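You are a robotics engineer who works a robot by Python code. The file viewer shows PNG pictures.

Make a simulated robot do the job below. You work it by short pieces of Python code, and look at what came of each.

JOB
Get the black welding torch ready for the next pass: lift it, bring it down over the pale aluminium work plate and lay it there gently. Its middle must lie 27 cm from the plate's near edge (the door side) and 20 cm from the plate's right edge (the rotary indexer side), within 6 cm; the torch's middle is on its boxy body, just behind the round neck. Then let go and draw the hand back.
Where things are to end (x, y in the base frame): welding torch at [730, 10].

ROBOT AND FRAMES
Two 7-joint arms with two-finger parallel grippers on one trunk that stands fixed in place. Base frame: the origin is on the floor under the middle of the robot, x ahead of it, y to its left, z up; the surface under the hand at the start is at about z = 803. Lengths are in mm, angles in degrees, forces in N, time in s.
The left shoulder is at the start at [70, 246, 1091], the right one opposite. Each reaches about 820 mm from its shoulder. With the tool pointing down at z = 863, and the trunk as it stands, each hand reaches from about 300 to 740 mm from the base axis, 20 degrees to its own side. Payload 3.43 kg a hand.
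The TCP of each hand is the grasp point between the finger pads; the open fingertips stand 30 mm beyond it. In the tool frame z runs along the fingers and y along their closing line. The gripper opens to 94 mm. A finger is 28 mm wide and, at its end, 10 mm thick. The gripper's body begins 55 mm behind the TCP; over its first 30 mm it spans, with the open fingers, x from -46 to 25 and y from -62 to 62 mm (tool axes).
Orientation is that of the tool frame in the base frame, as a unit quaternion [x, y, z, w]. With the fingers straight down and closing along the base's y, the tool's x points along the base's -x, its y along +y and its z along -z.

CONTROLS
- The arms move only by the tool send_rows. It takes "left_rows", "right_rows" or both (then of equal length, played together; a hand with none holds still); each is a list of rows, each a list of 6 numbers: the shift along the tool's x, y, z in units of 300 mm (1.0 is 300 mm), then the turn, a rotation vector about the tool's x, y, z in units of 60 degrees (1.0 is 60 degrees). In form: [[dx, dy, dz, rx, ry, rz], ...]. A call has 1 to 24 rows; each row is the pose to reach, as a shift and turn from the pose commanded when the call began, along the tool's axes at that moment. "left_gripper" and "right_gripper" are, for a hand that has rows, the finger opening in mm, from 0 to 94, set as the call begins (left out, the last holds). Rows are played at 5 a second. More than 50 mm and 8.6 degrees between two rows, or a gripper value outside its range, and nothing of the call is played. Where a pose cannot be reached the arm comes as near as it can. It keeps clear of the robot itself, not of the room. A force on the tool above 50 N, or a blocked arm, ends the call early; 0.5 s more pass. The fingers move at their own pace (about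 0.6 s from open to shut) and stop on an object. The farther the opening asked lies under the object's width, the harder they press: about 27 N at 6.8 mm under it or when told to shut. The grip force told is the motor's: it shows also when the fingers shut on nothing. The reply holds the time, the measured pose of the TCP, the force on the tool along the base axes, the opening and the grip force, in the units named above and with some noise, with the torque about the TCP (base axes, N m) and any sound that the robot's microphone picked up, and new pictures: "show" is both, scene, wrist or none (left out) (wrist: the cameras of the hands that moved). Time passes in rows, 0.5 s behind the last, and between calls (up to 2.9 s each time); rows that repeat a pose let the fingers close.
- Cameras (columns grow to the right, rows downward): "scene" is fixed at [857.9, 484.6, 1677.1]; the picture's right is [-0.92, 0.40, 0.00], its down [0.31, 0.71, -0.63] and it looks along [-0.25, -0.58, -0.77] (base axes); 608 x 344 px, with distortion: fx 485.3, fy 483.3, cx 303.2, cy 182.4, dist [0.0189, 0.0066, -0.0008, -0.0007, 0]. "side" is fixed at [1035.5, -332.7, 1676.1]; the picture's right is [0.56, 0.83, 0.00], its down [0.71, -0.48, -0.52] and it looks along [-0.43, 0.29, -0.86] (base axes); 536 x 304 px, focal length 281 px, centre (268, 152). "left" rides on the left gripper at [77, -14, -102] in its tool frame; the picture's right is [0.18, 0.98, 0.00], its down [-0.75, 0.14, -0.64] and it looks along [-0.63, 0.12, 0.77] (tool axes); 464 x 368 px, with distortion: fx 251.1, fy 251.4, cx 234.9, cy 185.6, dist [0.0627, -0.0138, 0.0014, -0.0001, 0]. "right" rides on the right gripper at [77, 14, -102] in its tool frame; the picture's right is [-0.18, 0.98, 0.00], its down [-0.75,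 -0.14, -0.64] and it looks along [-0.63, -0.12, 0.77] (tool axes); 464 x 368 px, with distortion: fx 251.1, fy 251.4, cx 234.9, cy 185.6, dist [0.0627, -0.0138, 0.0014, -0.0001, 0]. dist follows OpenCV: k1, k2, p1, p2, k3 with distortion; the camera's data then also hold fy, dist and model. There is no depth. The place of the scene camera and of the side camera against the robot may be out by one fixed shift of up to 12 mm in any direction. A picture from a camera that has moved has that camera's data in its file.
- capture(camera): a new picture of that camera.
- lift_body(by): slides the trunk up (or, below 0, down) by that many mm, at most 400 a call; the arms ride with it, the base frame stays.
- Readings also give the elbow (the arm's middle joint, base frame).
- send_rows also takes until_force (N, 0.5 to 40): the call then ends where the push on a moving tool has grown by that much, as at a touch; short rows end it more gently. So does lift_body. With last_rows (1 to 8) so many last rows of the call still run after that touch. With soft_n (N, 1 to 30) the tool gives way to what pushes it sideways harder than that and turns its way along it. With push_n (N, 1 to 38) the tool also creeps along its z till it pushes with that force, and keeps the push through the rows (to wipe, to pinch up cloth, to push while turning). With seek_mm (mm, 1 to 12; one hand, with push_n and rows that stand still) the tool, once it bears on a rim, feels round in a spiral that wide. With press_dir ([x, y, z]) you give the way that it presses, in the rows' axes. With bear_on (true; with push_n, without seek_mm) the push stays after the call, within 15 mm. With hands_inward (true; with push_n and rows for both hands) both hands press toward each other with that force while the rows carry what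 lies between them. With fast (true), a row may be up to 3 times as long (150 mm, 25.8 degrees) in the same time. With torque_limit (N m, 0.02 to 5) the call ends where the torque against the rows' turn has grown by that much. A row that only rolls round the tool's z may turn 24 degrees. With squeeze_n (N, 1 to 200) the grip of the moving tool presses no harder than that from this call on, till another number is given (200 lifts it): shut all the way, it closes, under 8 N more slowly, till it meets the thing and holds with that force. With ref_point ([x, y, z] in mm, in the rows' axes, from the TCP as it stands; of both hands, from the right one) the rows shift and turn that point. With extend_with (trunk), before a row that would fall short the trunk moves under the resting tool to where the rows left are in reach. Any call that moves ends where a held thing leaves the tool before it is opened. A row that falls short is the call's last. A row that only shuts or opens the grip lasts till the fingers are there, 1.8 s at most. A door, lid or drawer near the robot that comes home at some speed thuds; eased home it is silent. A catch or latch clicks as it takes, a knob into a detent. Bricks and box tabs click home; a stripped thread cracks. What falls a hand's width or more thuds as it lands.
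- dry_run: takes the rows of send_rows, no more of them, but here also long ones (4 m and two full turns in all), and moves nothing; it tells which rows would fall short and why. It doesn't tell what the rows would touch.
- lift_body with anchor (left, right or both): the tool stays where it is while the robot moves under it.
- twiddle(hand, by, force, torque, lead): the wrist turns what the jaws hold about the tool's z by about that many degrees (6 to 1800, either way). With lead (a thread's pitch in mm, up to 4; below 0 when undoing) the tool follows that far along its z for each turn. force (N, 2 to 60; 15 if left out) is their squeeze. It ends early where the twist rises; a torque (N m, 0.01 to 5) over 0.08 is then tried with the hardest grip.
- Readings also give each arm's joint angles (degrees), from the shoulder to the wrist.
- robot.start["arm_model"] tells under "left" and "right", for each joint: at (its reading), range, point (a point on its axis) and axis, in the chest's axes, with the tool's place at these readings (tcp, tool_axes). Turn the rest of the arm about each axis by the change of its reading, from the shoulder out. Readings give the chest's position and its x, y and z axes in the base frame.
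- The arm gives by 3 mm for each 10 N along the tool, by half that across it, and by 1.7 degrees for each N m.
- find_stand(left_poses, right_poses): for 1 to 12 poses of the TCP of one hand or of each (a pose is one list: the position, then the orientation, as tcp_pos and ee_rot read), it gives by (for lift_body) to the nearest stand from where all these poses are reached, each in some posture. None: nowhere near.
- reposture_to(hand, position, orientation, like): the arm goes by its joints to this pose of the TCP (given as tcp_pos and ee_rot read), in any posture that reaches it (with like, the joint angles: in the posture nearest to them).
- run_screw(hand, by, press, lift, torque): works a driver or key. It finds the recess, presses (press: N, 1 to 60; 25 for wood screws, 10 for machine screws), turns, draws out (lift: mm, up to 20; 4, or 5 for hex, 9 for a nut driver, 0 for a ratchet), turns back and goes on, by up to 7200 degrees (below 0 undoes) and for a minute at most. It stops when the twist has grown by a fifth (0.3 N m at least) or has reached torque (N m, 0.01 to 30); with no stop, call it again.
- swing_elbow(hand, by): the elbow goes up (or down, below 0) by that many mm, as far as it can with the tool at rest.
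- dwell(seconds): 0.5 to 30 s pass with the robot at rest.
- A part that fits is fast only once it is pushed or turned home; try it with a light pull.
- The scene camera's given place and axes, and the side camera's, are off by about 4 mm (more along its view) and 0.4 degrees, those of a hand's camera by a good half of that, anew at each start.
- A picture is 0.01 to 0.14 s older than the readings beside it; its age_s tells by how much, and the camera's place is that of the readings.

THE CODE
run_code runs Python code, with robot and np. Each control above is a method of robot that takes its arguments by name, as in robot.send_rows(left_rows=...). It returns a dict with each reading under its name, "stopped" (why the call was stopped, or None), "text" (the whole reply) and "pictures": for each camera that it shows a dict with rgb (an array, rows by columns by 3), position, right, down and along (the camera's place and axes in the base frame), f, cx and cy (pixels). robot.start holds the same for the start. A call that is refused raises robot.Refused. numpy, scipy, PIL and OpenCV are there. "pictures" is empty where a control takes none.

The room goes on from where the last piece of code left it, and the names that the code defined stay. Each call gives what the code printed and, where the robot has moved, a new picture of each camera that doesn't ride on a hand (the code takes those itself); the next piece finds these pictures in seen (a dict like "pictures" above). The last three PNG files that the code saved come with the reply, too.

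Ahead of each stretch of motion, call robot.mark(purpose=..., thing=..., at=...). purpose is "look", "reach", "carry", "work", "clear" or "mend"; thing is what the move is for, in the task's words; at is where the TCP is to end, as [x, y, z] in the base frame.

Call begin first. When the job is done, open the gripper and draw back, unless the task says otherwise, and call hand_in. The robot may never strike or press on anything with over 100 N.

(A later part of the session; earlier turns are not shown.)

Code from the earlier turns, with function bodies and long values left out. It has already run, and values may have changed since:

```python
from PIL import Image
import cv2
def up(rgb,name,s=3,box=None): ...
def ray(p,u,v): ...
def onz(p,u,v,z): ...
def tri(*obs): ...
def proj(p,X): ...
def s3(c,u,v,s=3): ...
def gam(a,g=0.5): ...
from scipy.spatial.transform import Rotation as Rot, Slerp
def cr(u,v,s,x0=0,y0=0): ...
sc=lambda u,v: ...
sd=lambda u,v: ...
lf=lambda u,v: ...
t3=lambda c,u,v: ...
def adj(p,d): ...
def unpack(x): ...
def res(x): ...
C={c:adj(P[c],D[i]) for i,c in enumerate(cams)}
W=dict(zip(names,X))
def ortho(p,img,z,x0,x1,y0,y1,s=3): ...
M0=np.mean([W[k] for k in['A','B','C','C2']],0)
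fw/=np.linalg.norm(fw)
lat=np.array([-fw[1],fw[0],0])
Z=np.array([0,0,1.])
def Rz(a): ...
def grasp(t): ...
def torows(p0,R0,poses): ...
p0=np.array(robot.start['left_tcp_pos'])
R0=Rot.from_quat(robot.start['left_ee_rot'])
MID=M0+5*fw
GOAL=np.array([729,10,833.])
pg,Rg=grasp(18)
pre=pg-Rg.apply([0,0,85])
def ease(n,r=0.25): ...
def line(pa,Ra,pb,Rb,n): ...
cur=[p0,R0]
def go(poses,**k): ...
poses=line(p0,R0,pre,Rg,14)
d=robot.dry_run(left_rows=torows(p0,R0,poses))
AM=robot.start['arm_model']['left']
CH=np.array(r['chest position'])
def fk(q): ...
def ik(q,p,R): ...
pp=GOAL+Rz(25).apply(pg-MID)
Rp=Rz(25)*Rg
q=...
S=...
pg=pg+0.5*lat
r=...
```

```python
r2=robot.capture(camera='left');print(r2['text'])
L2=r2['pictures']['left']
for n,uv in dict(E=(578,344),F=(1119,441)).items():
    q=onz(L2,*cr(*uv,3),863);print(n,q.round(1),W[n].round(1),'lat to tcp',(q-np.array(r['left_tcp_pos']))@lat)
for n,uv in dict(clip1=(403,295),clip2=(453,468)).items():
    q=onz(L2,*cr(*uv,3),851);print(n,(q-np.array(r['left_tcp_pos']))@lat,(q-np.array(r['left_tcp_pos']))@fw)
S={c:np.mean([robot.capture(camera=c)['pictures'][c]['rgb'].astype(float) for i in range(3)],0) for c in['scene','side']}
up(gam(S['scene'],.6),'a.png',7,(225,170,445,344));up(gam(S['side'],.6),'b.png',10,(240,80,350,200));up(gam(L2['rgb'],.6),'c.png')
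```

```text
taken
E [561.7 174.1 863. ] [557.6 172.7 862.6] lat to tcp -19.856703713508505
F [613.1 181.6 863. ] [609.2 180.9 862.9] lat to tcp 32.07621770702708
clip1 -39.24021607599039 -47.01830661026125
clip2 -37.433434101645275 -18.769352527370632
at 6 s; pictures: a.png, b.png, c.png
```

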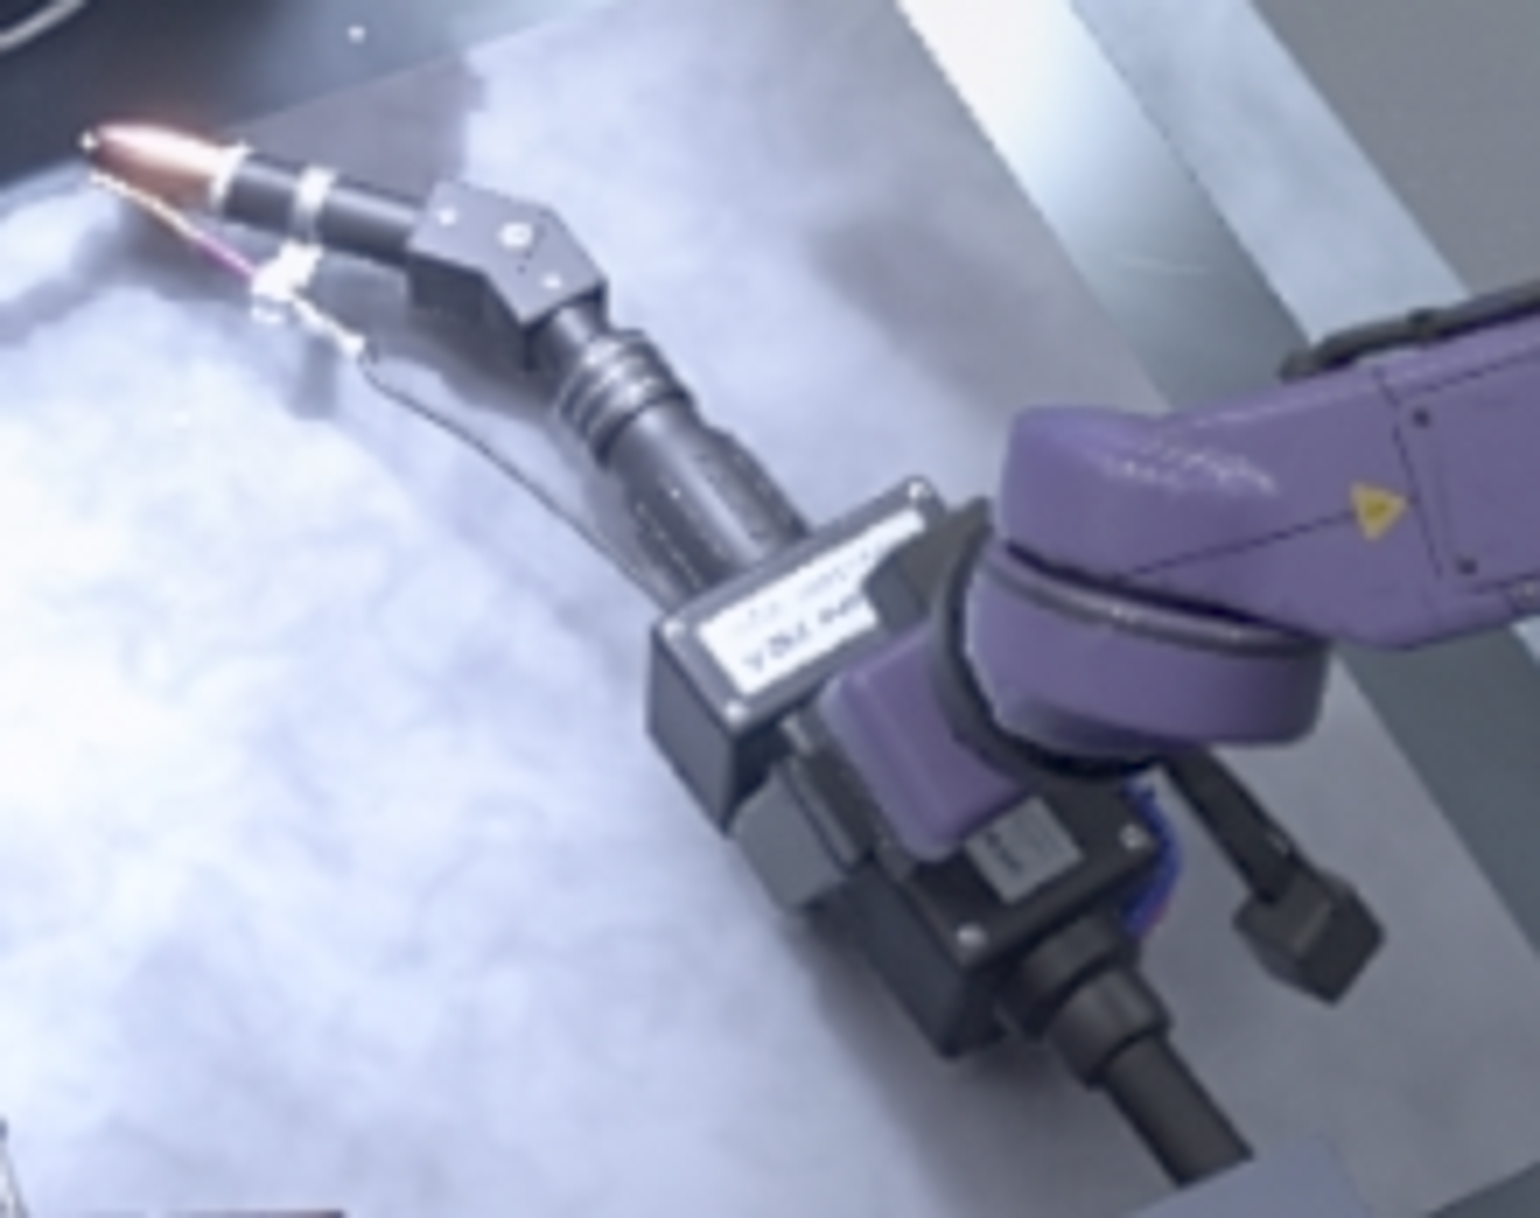

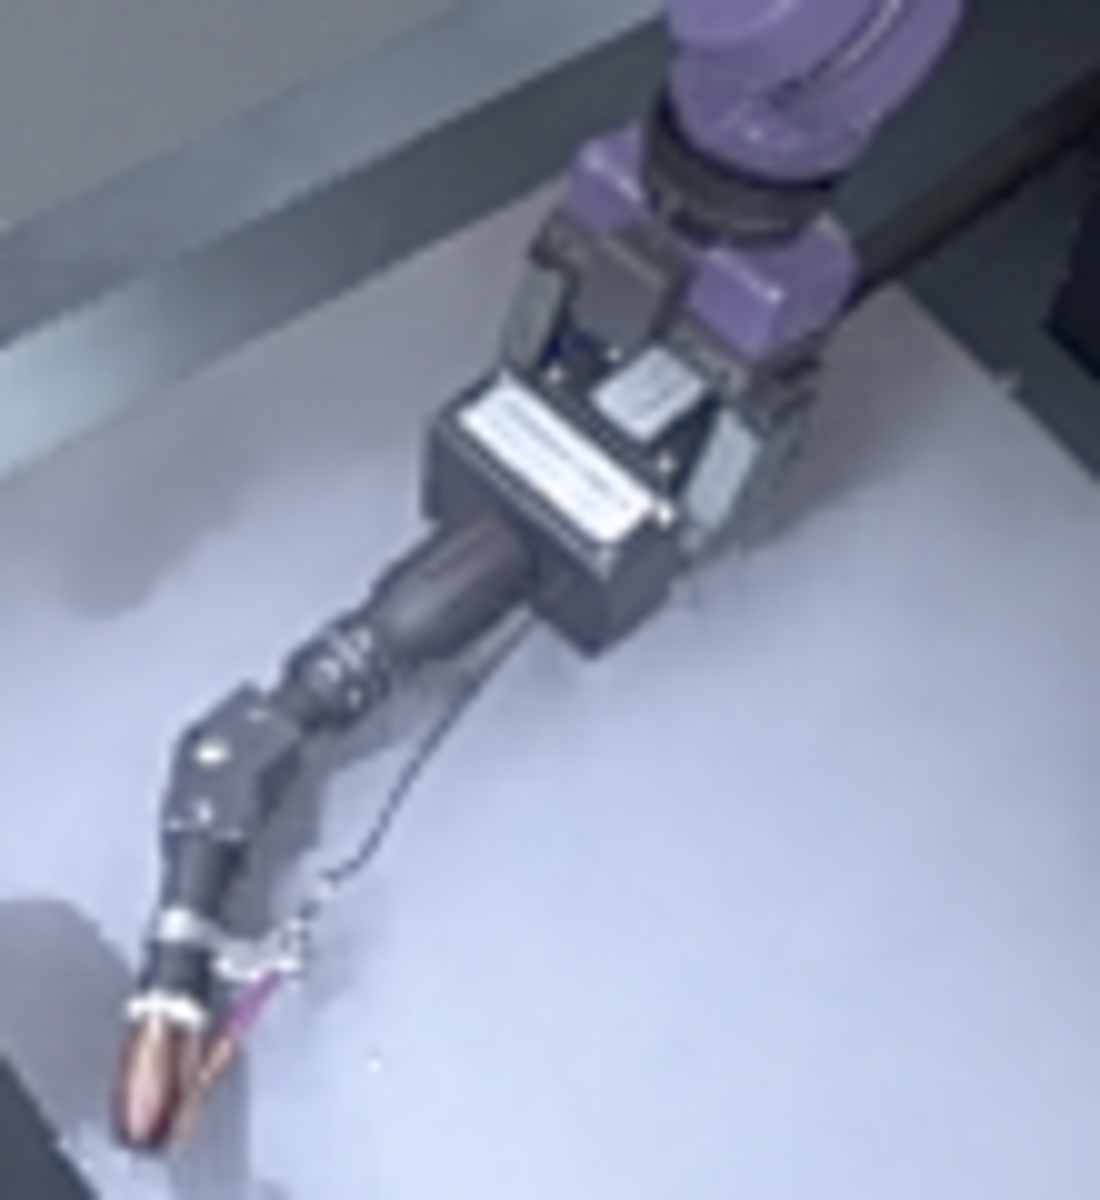

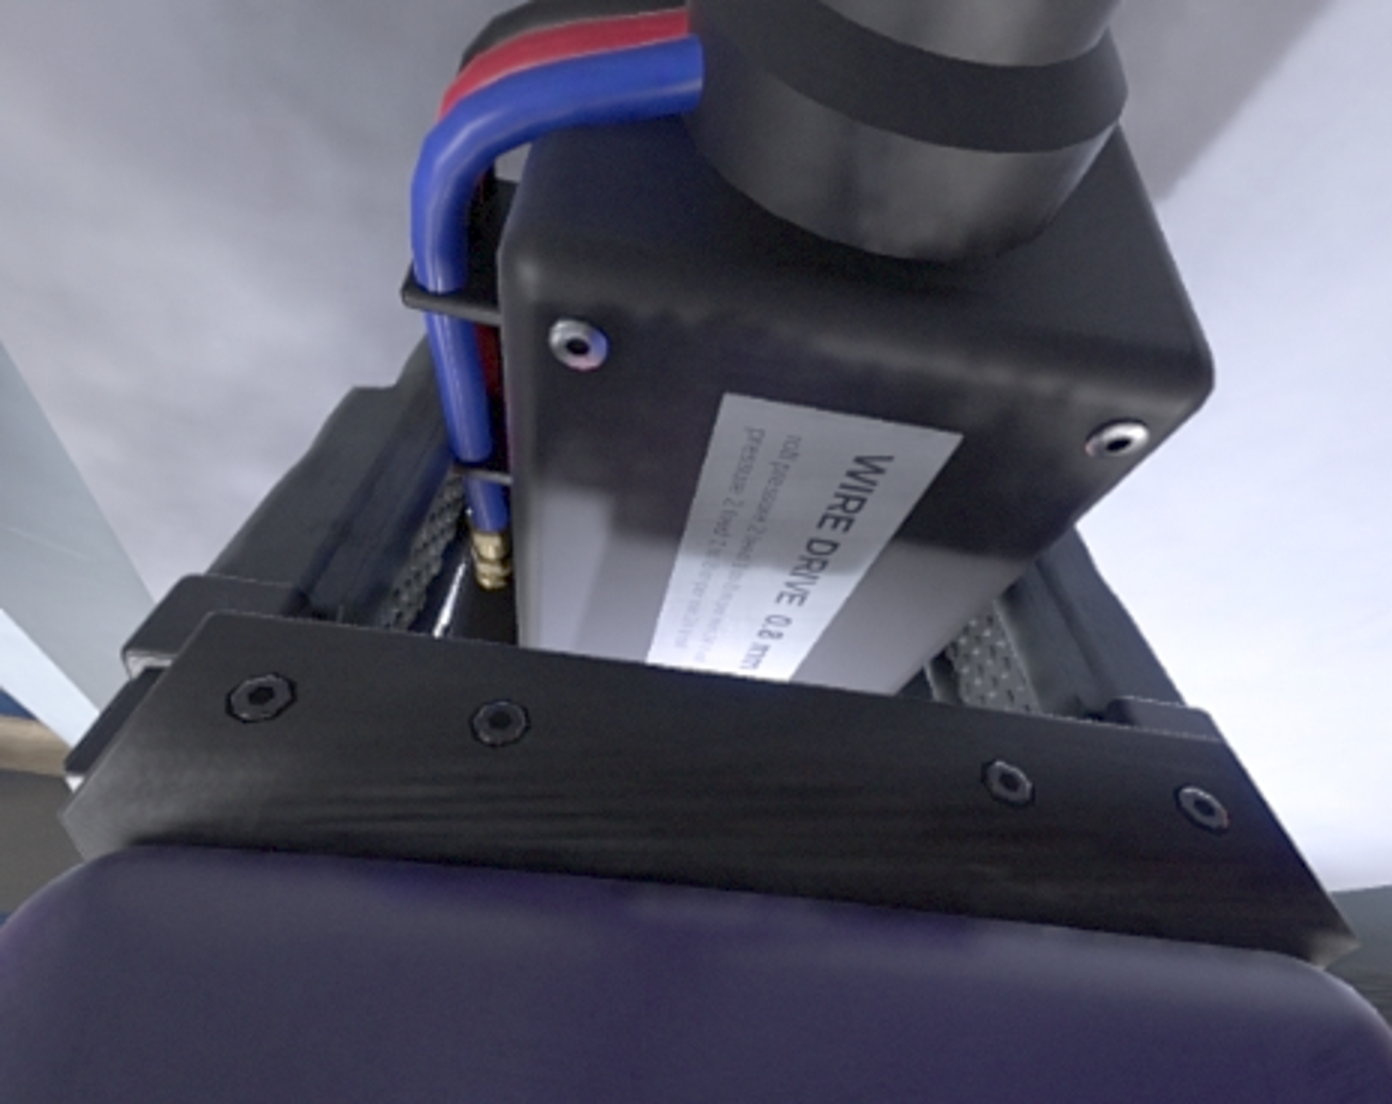

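```python
MID=M0+5*fw+3*lat
pp=GOAL+Rz(25).apply(pg-MID);Rp=Rz(25)*Rg
robot.mark(purpose='carry',thing='welding torch',at=pp.round(1).tolist())
r=go(line(pg,Rg,pg+45*Z,Rg,7),show='wrist')
L3=r['pictures']['left'];up(gam(L3['rgb'],.6),'a.png')
up(gam(robot.capture(camera='scene')['pictures']['scene']['rgb'],.6),'b.png',7,(225,170,445,344))
```

```text
clock: 8.6
left_tcp_pos: [590.8, 122.9, 884.1]
left_ee_rot: [0.641, 0.753, -0.099, 0.116]
left_force: [-1.0, -0.1, -19.8]
left_wrist_torque: [0.45, 0.23, 0.01]
left_opening: 83.3
left_finger_force: 26.7
left_joint angles: [125.0, 14.8, 28.2, 80.6, -5.0, -54.6, -48.7]
left_elbow: [317.2, 306.5, 1231.8]
right_tcp_pos: [576.9, -200.1, 1104.0]
right_ee_rot: [0.0, 1.0, 0.0, -0.001]
right_force: [0.0, -0.6, 0.4]
right_wrist_torque: [0.01, 0.03, 0.02]
right_opening: 93.8
right_finger_force: 0.1
right_joint angles: [149.2, 1.1, 9.3, 69.7, 23.3, -95.9, 37.5]
right_elbow: [239.0, -250.2, 1323.0]
left joints allow a turn about the tool's z of: [150.0, -250.0]
trunk travel left (down, up): [-671.0, 169.0]
chest position: [2.8, 0.7, 1090.8]
chest axes: [[1.0, 0.0, -0.0028], [0.0, 1.0, -0.0005], [0.0028, 0.0005, 1.0]]
at 9 s; pictures: scene, side, a.png, b.png
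```

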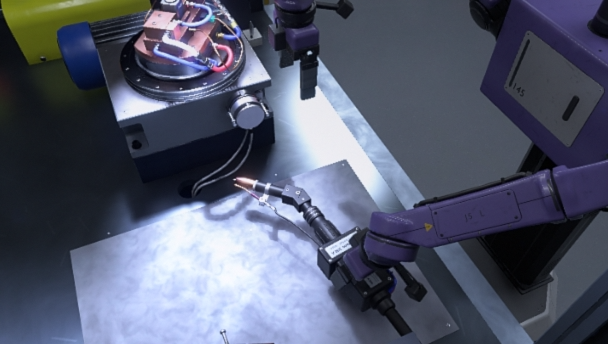

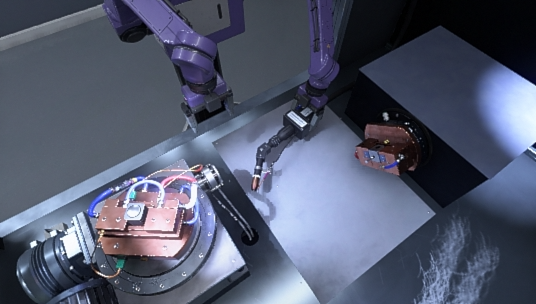

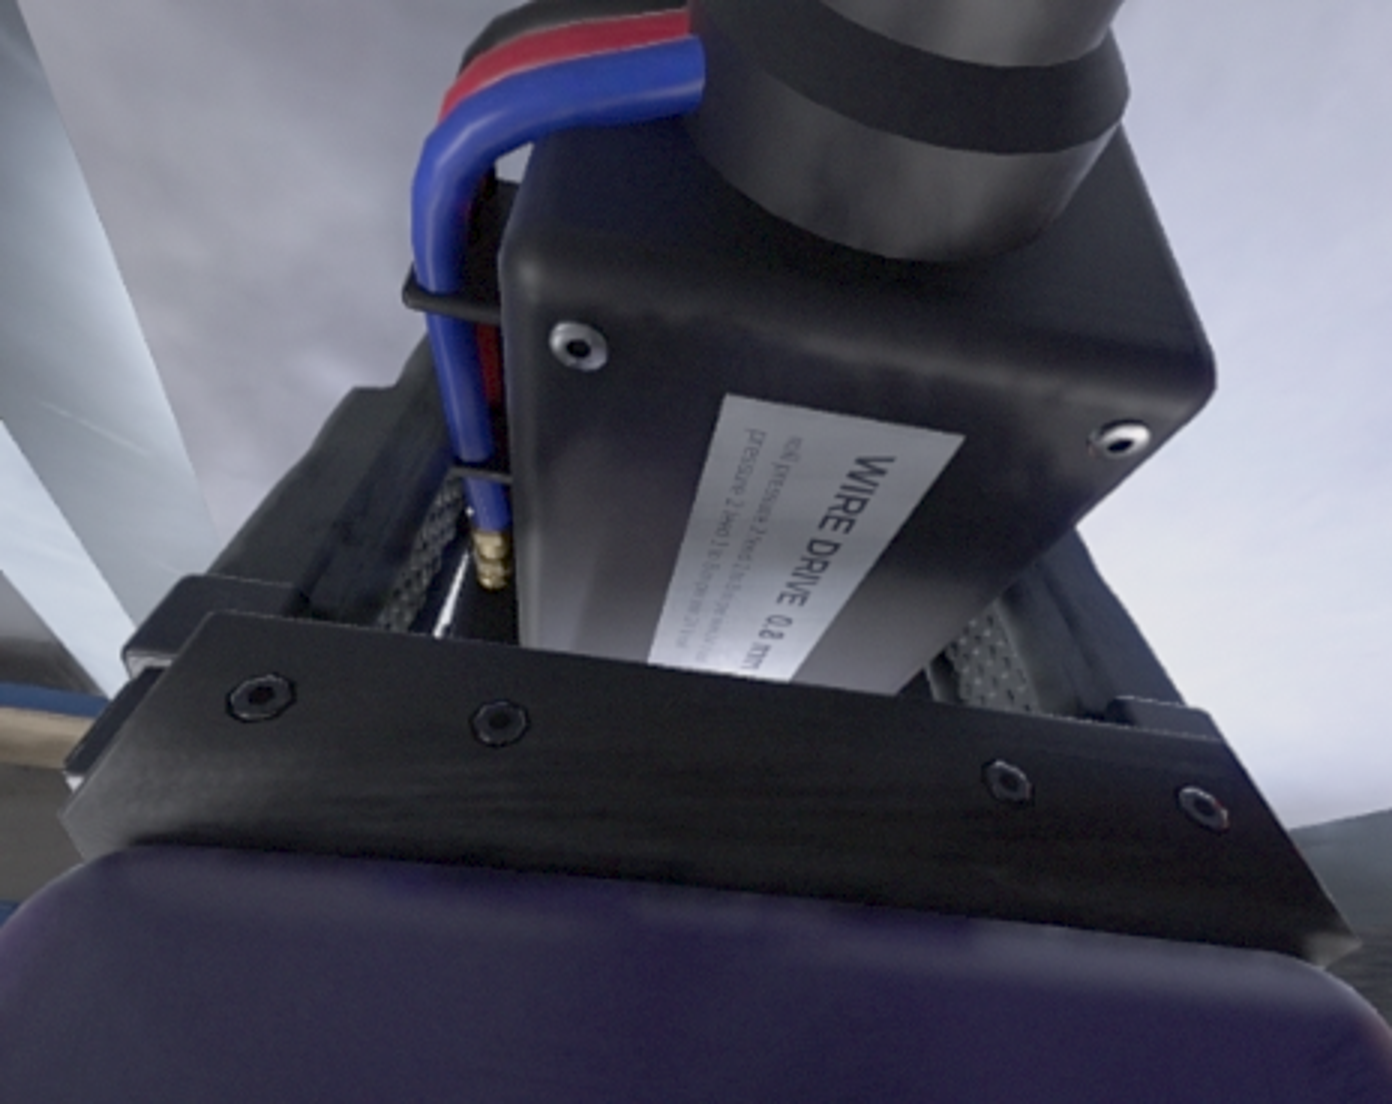

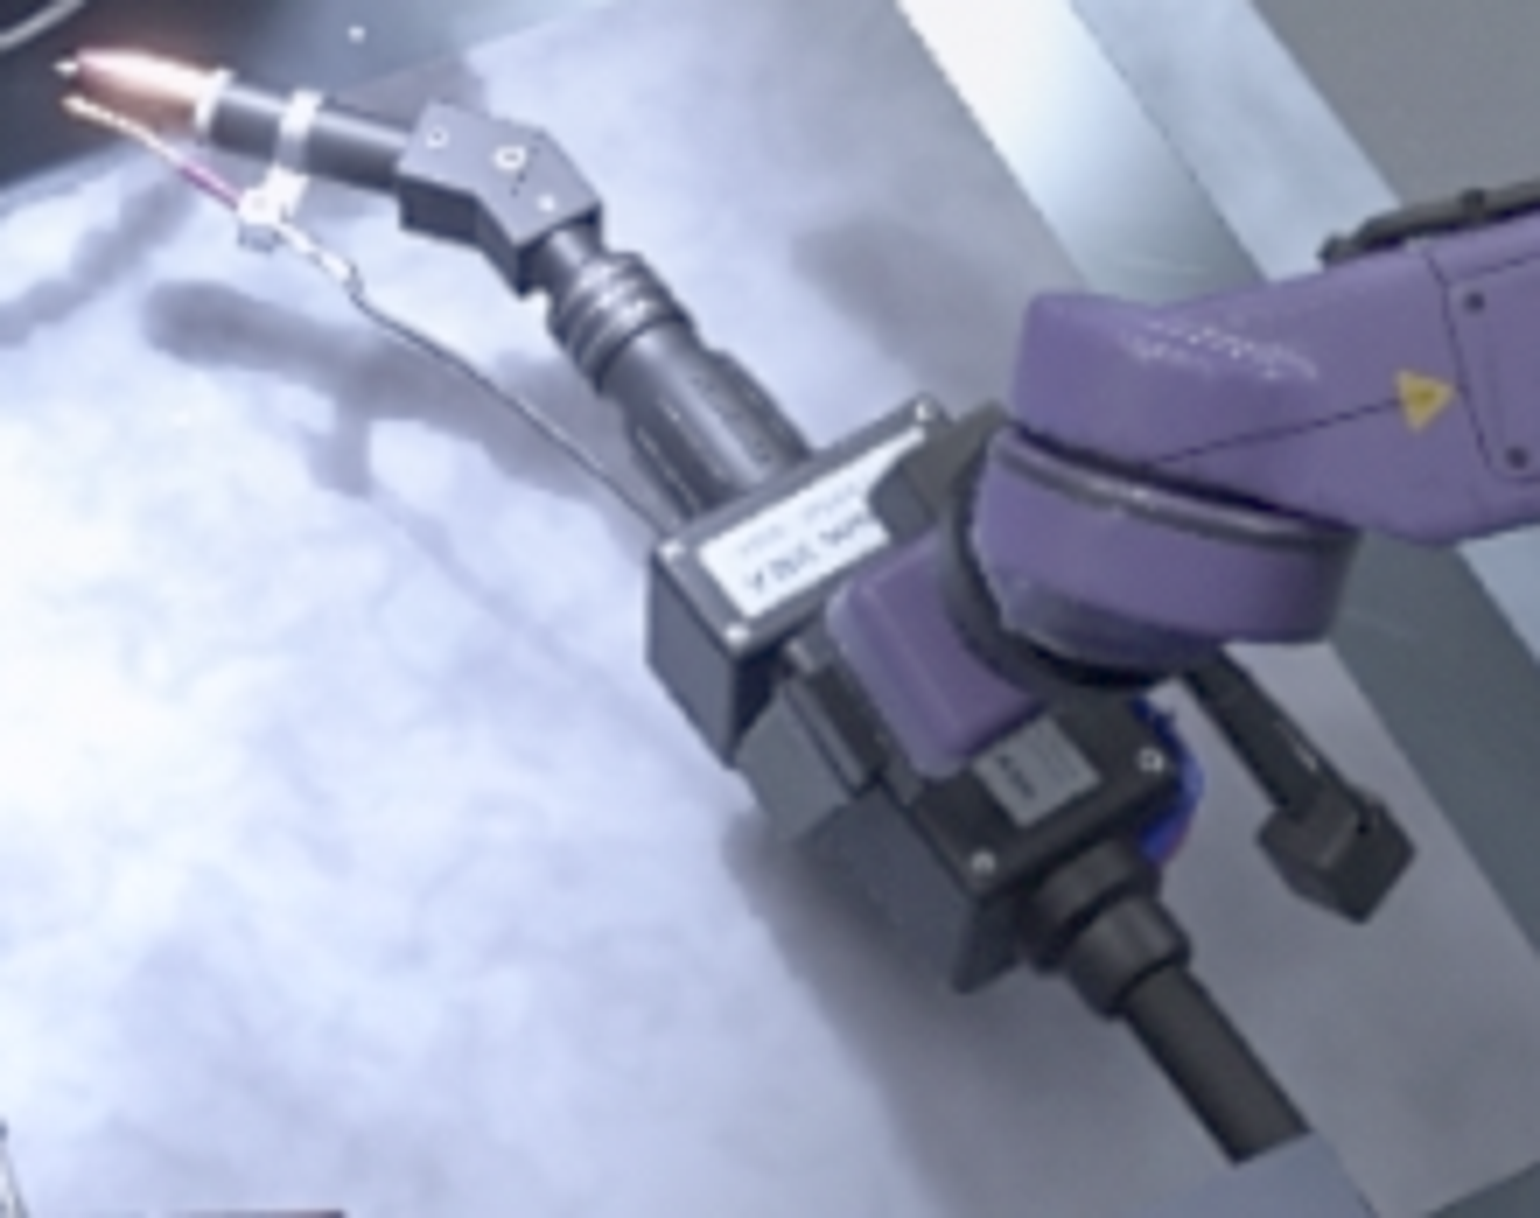

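```python
a0=cur[0].copy();a3=pp+14*Z
a1=a0+55*Z+0.15*(a3-a0)*[1,1,0];a2=a3+95*Z
poses=[]
for s in ease(18,.3):
    p=(1-s)**3*a0+3*s*(1-s)**2*a1+3*s*s*(1-s)*a2+s**3*a3
    f=(p[0]-a0[0])/(a3[0]-a0[0])
    poses.append((p,Rz(25*f)*Rg))
d=robot.dry_run(left_rows=torows(*cur,poses));print(d['text'],max(p[2] for p,_ in poses),pp)
if 'every row is in reach' in d['text']:
    robot.mark(purpose='carry',thing='welding torch',at=pp.round(1).tolist())
    r=go(poses,show='wrist')
    L4=r['pictures']['left'];up(gam(L4['rgb'],.6),'a.png',2)
    Image.fromarray(ortho(C['side'],gam(robot.capture(camera='side')['pictures']['side']['rgb'],.6),875,450,1050,-300,450,2)).save('b.png')
```

```text
every row is in reach 926.7380994686589 [696.26853486  48.30716084 841.        ]
clock: 13.8
left_tcp_pos: [696.6, 49.4, 854.3]
left_ee_rot: [0.462, 0.873, -0.075, 0.137]
left_force: [-0.2, 0.1, -19.2]
left_wrist_torque: [0.43, 0.47, -0.09]
left_opening: 83.3
left_finger_force: 27.0
left_joint angles: [103.0, -6.0, 25.5, 36.4, 5.0, -64.9, -22.8]
left_elbow: [355.7, 202.4, 1127.5]
right_tcp_pos: [578.2, -199.7, 1103.4]
right_ee_rot: [0.0, 1.0, 0.0, -0.001]
right_force: [-0.2, 0.2, 0.0]
right_wrist_torque: [0.0, -0.02, -0.01]
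right_opening: 93.8
right_finger_force: 0.0
right_joint angles: [149.2, 1.0, 9.3, 69.7, 23.2, -95.9, 37.5]
right_elbow: [239.0, -250.2, 1323.0]
left joints allow a turn about the tool's z of: [160.0, -200.0]
trunk travel left (down, up): [-671.0, 169.0]
chest position: [3.2, 0.3, 1090.8]
chest axes: [[1.0, 0.0001, -0.0033], [-0.0001, 1.0, -0.0001], [0.0033, 0.0001, 1.0]]
at 14 s; pictures: scene, side, a.png, b.png
```

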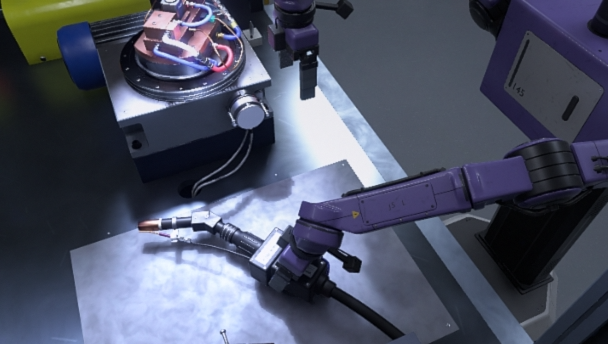

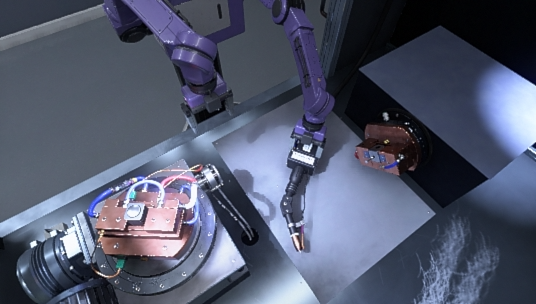

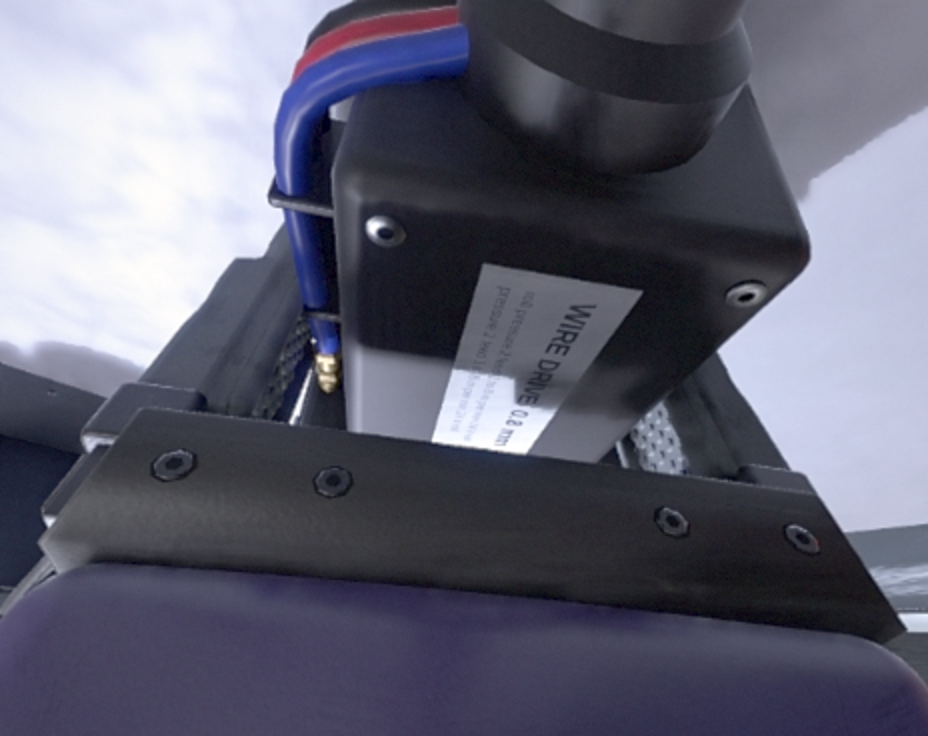

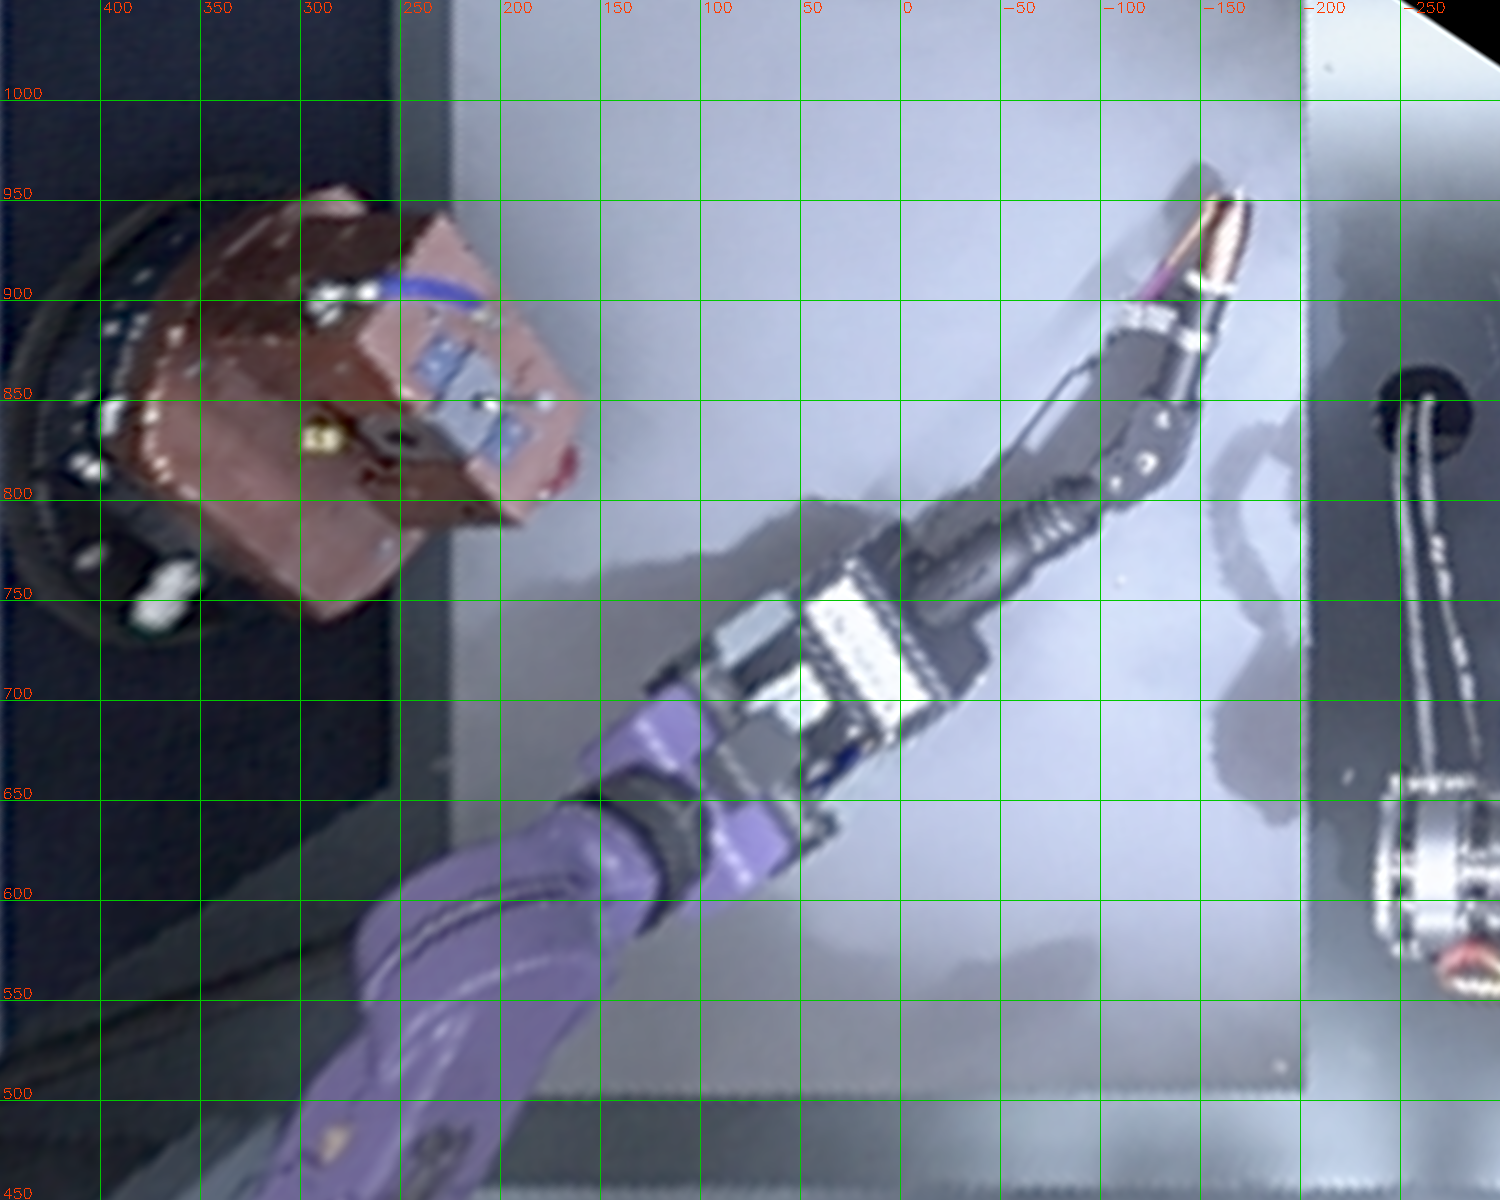

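```python
robot.mark(purpose='carry',thing='welding torch',at=pp.round(1).tolist())
poses=[(pp+h*Z,Rp) for h in (11,8,5.5,3.5,2,1,0,-0.8,-1.5)]
r=go(poses,until_force=17)
```

```text
clock: 16.2
left_tcp_pos: [696.3, 49.1, 841.9]
left_ee_rot: [0.462, 0.873, -0.074, 0.139]
left_force: [0.8, 0.4, -17.8]
left_wrist_torque: [0.42, 0.43, -0.08]
left_opening: 83.3
left_finger_force: 27.0
left_joint angles: [100.8, -6.5, 25.2, 34.7, 4.7, -64.0, -23.6]
left_elbow: [354.8, 199.6, 1117.4]
right_tcp_pos: [577.5, -200.0, 1104.7]
right_ee_rot: [0.0, 1.0, 0.0, -0.001]
right_force: [-0.1, -0.4, -1.5]
right_wrist_torque: [0.0, -0.01, -0.03]
right_opening: 93.8
right_finger_force: 0.0
right_joint angles: [149.2, 1.0, 9.3, 69.7, 23.2, -95.9, 37.5]
right_elbow: [239.0, -250.2, 1323.0]
left joints allow a turn about the tool's z of: [160.0, -200.0]
trunk travel left (down, up): [-671.0, 169.0]
chest position: [2.5, 0.3, 1090.8]
chest axes: [[1.0, 0.0001, -0.0026], [-0.0001, 1.0, -0.0001], [0.0026, 0.0001, 1.0]]
at 16 s; pictures: scene, side
```

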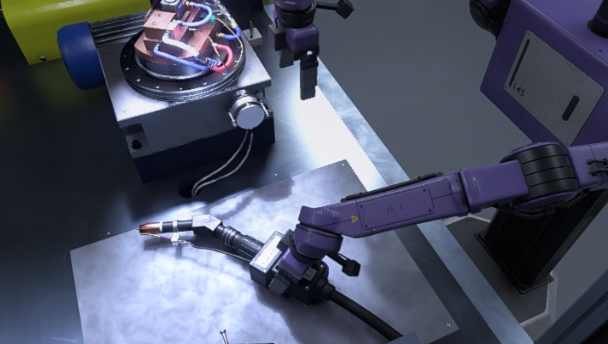

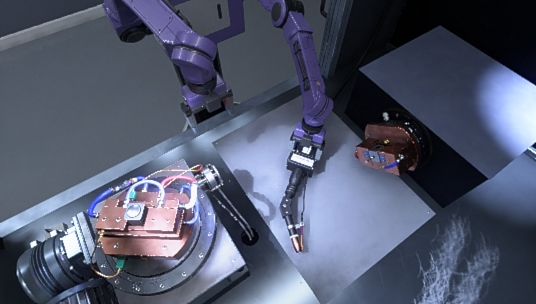

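```python
c0=cur[0].copy()
r=go([(c0-h*Z,Rp) for h in (1,2,3,4,5,6)],until_force=13)
```

```text
clock: 17.8
left_tcp_pos: [695.9, 49.7, 841.3]
left_ee_rot: [0.463, 0.872, -0.076, 0.142]
left_force: [0.4, -0.1, -15.1]
left_wrist_torque: [0.4, 0.2, -0.08]
left_opening: 83.3
left_finger_force: 26.4
left_joint angles: [101.6, -5.9, 25.3, 36.4, 4.5, -62.7, -24.2]
left_elbow: [351.9, 204.0, 1120.9]
right_tcp_pos: [577.4, -200.2, 1104.7]
right_ee_rot: [0.0, 1.0, 0.0, -0.001]
right_force: [-0.2, 0.5, -0.5]
right_wrist_torque: [0.02, 0.0, -0.06]
right_opening: 93.8
right_finger_force: 0.0
right_joint angles: [149.2, 1.0, 9.3, 69.7, 23.2, -95.9, 37.5]
right_elbow: [239.0, -250.2, 1323.0]
left joints allow a turn about the tool's z of: [160.0, -200.0]
trunk travel left (down, up): [-671.0, 169.0]
chest position: [3.4, -0.0, 1090.0]
chest axes: [[1.0, -0.0001, -0.0025], [0.0001, 1.0, 0.0001], [0.0025, -0.0001, 1.0]]
stopped in row 5 (left hand): the force on the tool changed by as much as was asked; the commanded pose now lies on the row's line, as far along as the tool got
at 18 s; pictures: scene, side
```

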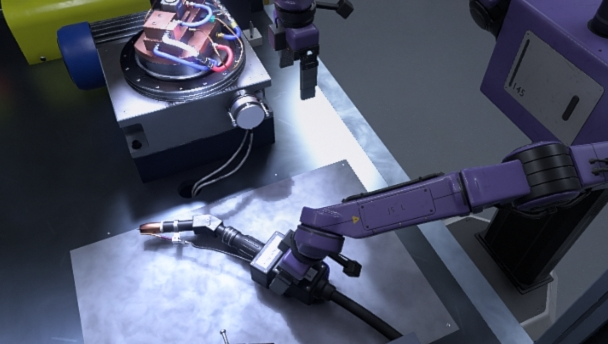

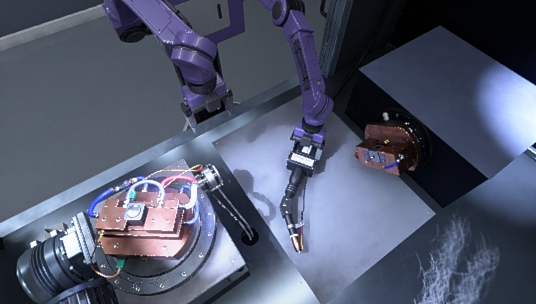

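```python
END=np.array([615,115,1030.])
robot.mark(purpose='clear',thing='welding torch',at=END.tolist())
r=go([tuple(cur)],left_gripper=94)
if r['left_opening']>92 and np.linalg.norm(r['left_force'])<4:
    a0=cur[0].copy();Rc=cur[1];back=-Rc.apply([0,0,1])
    a1=a0+80*back;a2=a0+150*back
    poses=[((1-s)**3*a0+3*s*(1-s)**2*a1+3*s*s*(1-s)*a2+s**3*END,Rc) for s in ease(11,.35)]
    d=robot.dry_run(left_rows=torows(*cur,poses));print(d['text'])
    if 'every row is in reach' in d['text']:
        r=go(poses,show='wrist')
        L5=r['pictures']['left'];up(gam(L5['rgb'],.8),'a.png',2)
        S={c:np.mean([robot.capture(camera=c)['pictures'][c]['rgb'].astype(float) for i in range(3)],0) for c in['scene','side']}
        Image.fromarray(ortho(C['scene'],gam(S['scene'],.8),863,600,1000,-220,220,3)).save('b.png')
        up(gam(S['side'],.7),'c.png')
```

```text
clock: 20.8
left_tcp_pos: [692.6, 52.0, 841.9]
left_ee_rot: [0.463, 0.873, -0.072, 0.138]
left_force: [0.3, 0.2, 0.2]
left_mean force: [0.03, 0.07, -2.54]
left_wrist_torque: [-0.01, -0.01, 0.0]
left_opening: 93.9
left_finger_force: 0.1
left_joint angles: [101.8, -6.0, 24.9, 37.0, 4.4, -62.8, -23.9]
left_elbow: [355.2, 199.2, 1123.2]
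right_tcp_pos: [574.7, -200.9, 1105.3]
right_ee_rot: [0.0, 1.0, 0.0, 0.0]
right_force: [0.8, 0.3, -0.9]
right_mean force: [-0.13, 0.17, -0.04]
right_wrist_torque: [0.0, 0.03, 0.0]
right_opening: 93.8
right_finger_force: 0.2
right_joint angles: [149.2, 1.0, 9.3, 69.7, 23.2, -95.8, 37.5]
right_elbow: [239.0, -250.2, 1323.0]
left joints allow a turn about the tool's z of: [160.0, -210.0]
trunk travel left (down, up): [-671.0, 169.0]
chest position: [0.6, 0.2, 1091.0]
chest axes: [[1.0, 0.0, -0.0003], [0.0, 1.0, 0.0], [0.0003, 0.0, 1.0]]
every row is in reach
clock: 23.5
left_tcp_pos: [616.7, 113.5, 1030.0]
left_ee_rot: [0.463, 0.873, -0.072, 0.138]
left_force: [0.2, 0.6, -0.2]
left_wrist_torque: [-0.02, -0.04, 0.0]
left_opening: 93.9
left_finger_force: 0.1
left_joint angles: [139.3, 8.5, 25.2, 74.3, 6.1, -66.6, -20.0]
left_elbow: [277.5, 276.9, 1291.9]
right_tcp_pos: [574.4, -200.9, 1105.5]
right_ee_rot: [0.0, 1.0, 0.0, 0.0]
right_force: [0.2, 0.0, 0.2]
right_wrist_torque: [0.03, -0.06, 0.01]
right_opening: 93.8
right_finger_force: 0.0
right_joint angles: [149.2, 1.1, 9.3, 69.7, 23.2, -95.9, 37.5]
right_elbow: [239.0, -250.2, 1323.0]
left joints allow a turn about the tool's z of: [190.0, -190.0]
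trunk travel left (down, up): [-671.0, 169.0]
chest position: [0.3, 0.2, 1091.0]
chest axes: [[1.0, 0.0, -0.0001], [0.0, 1.0, 0.0], [0.0001, 0.0, 1.0]]
at 24 s; pictures: scene, side, a.png, b.png, c.png
```

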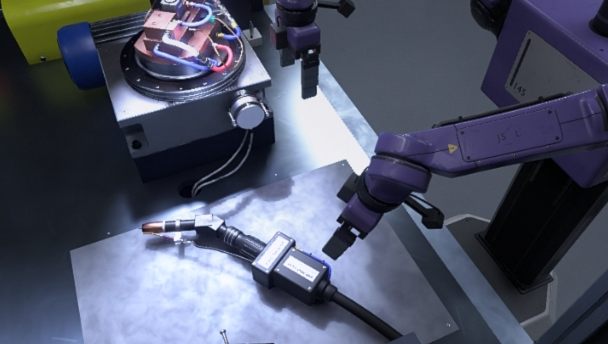

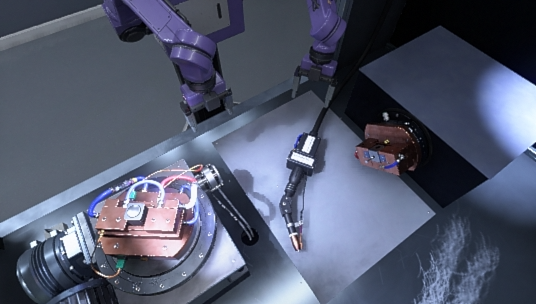

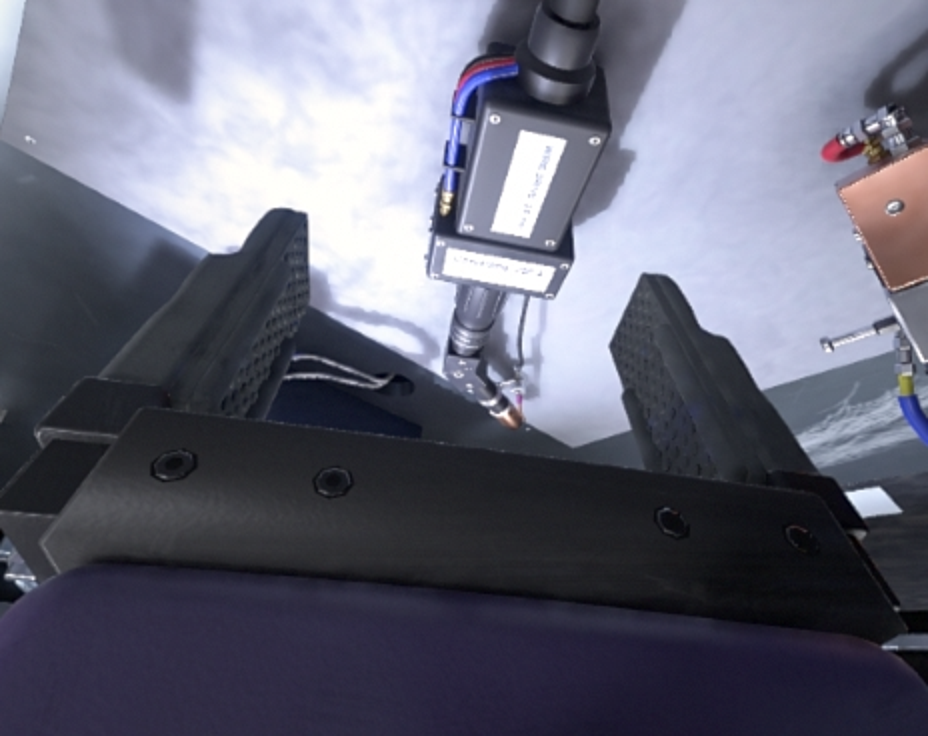

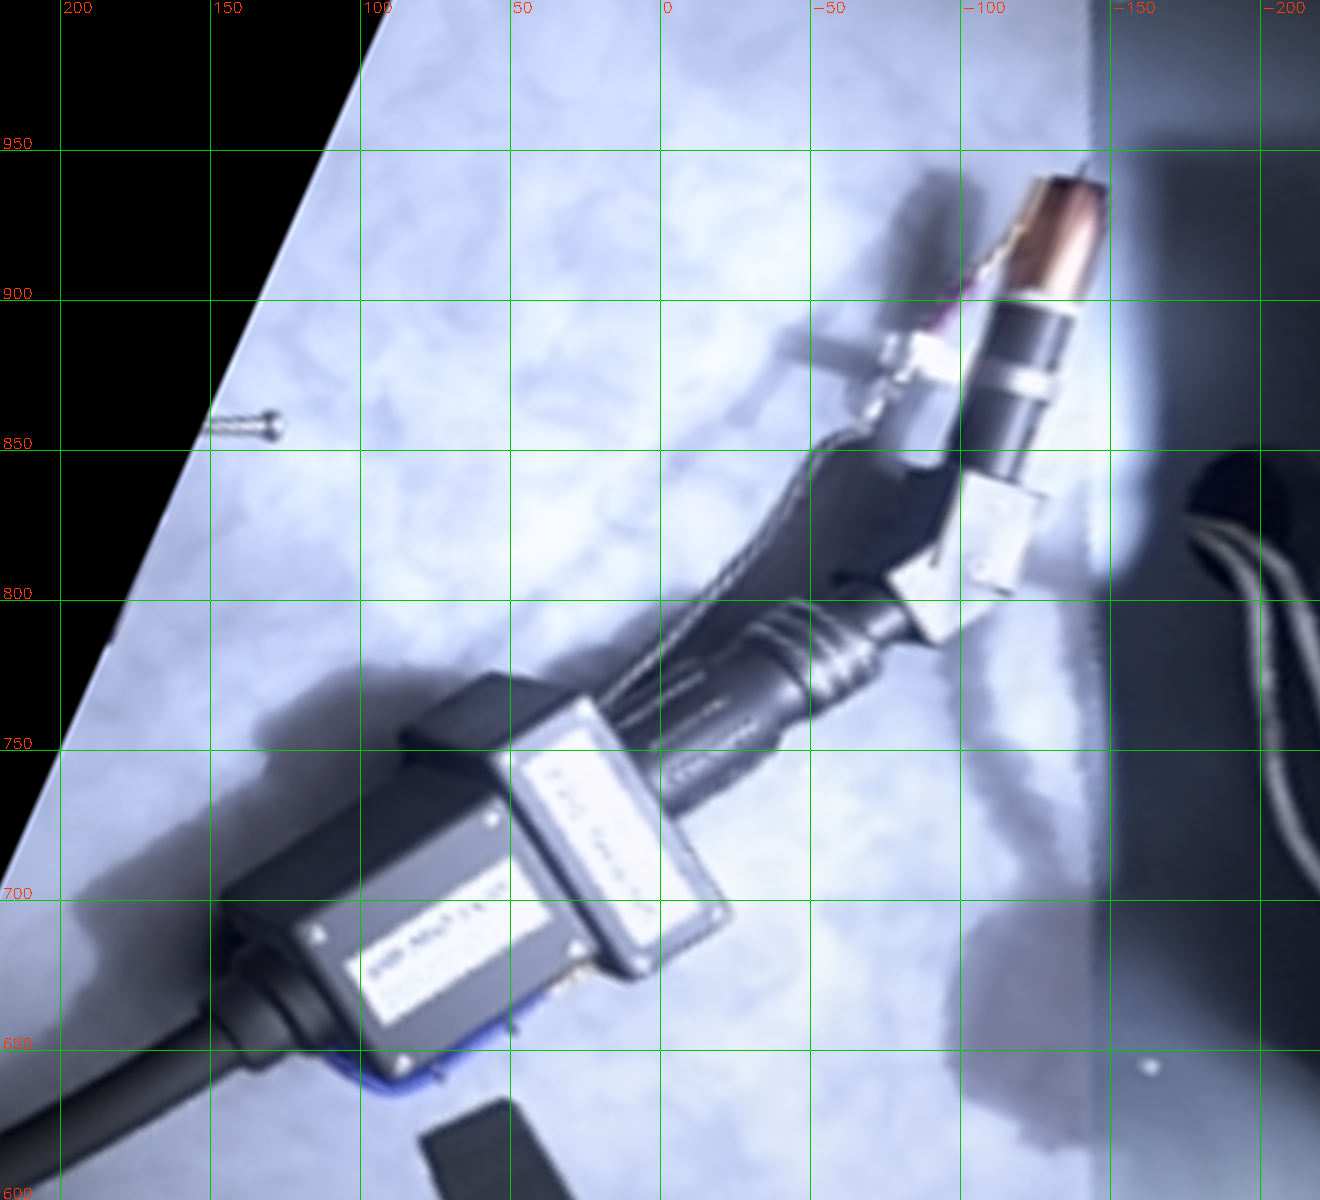

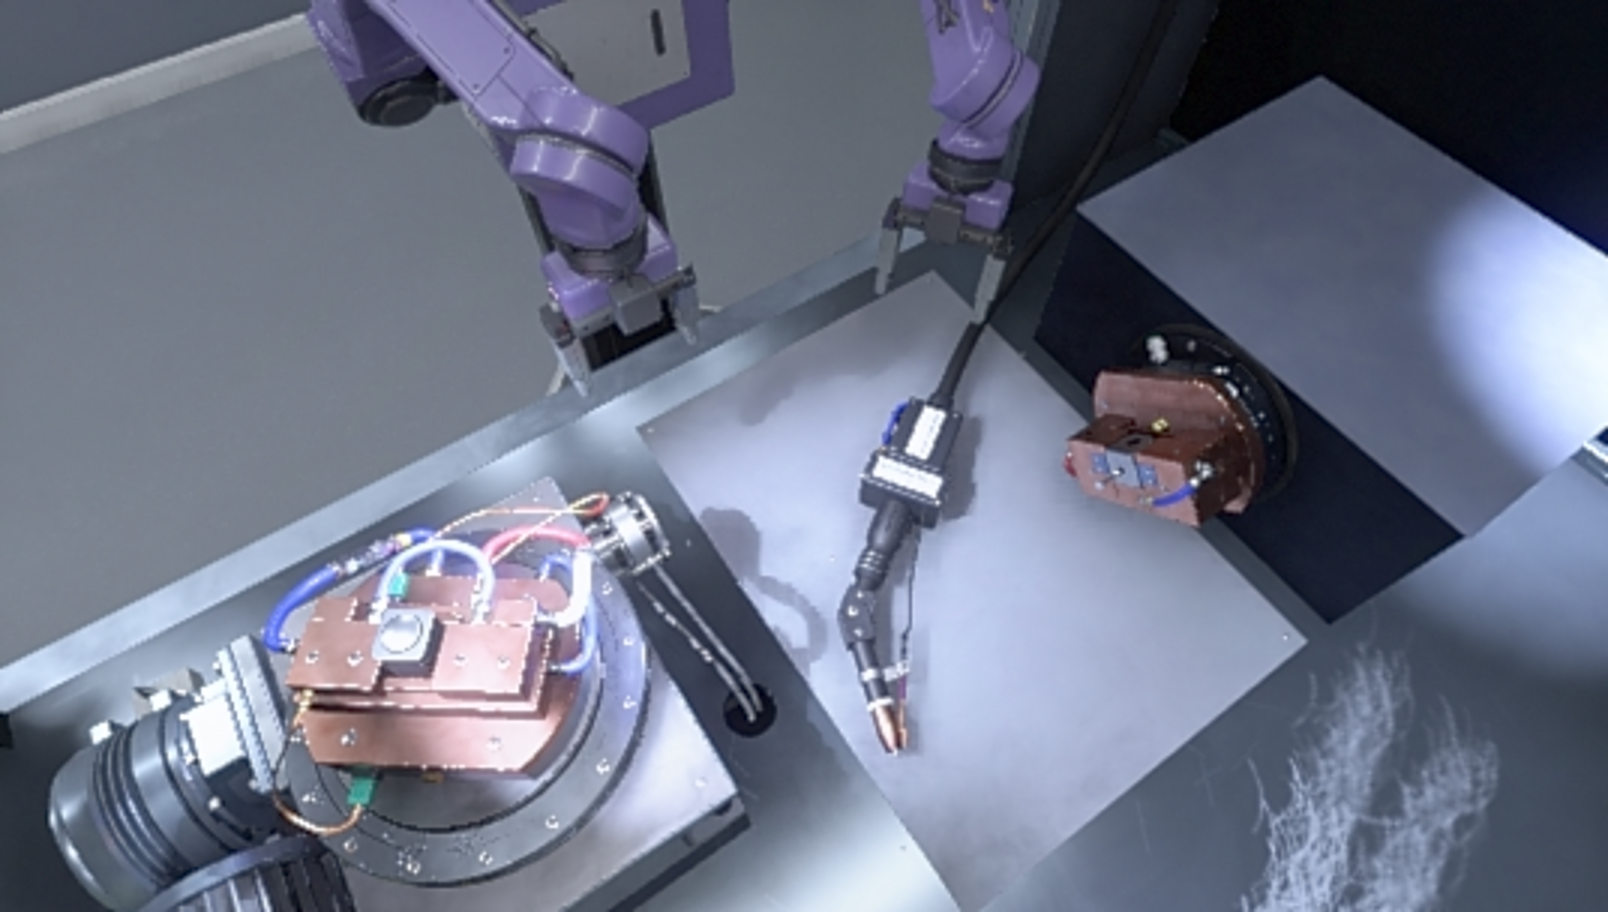

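Request:
hand_in()

```text
Handed in.
```

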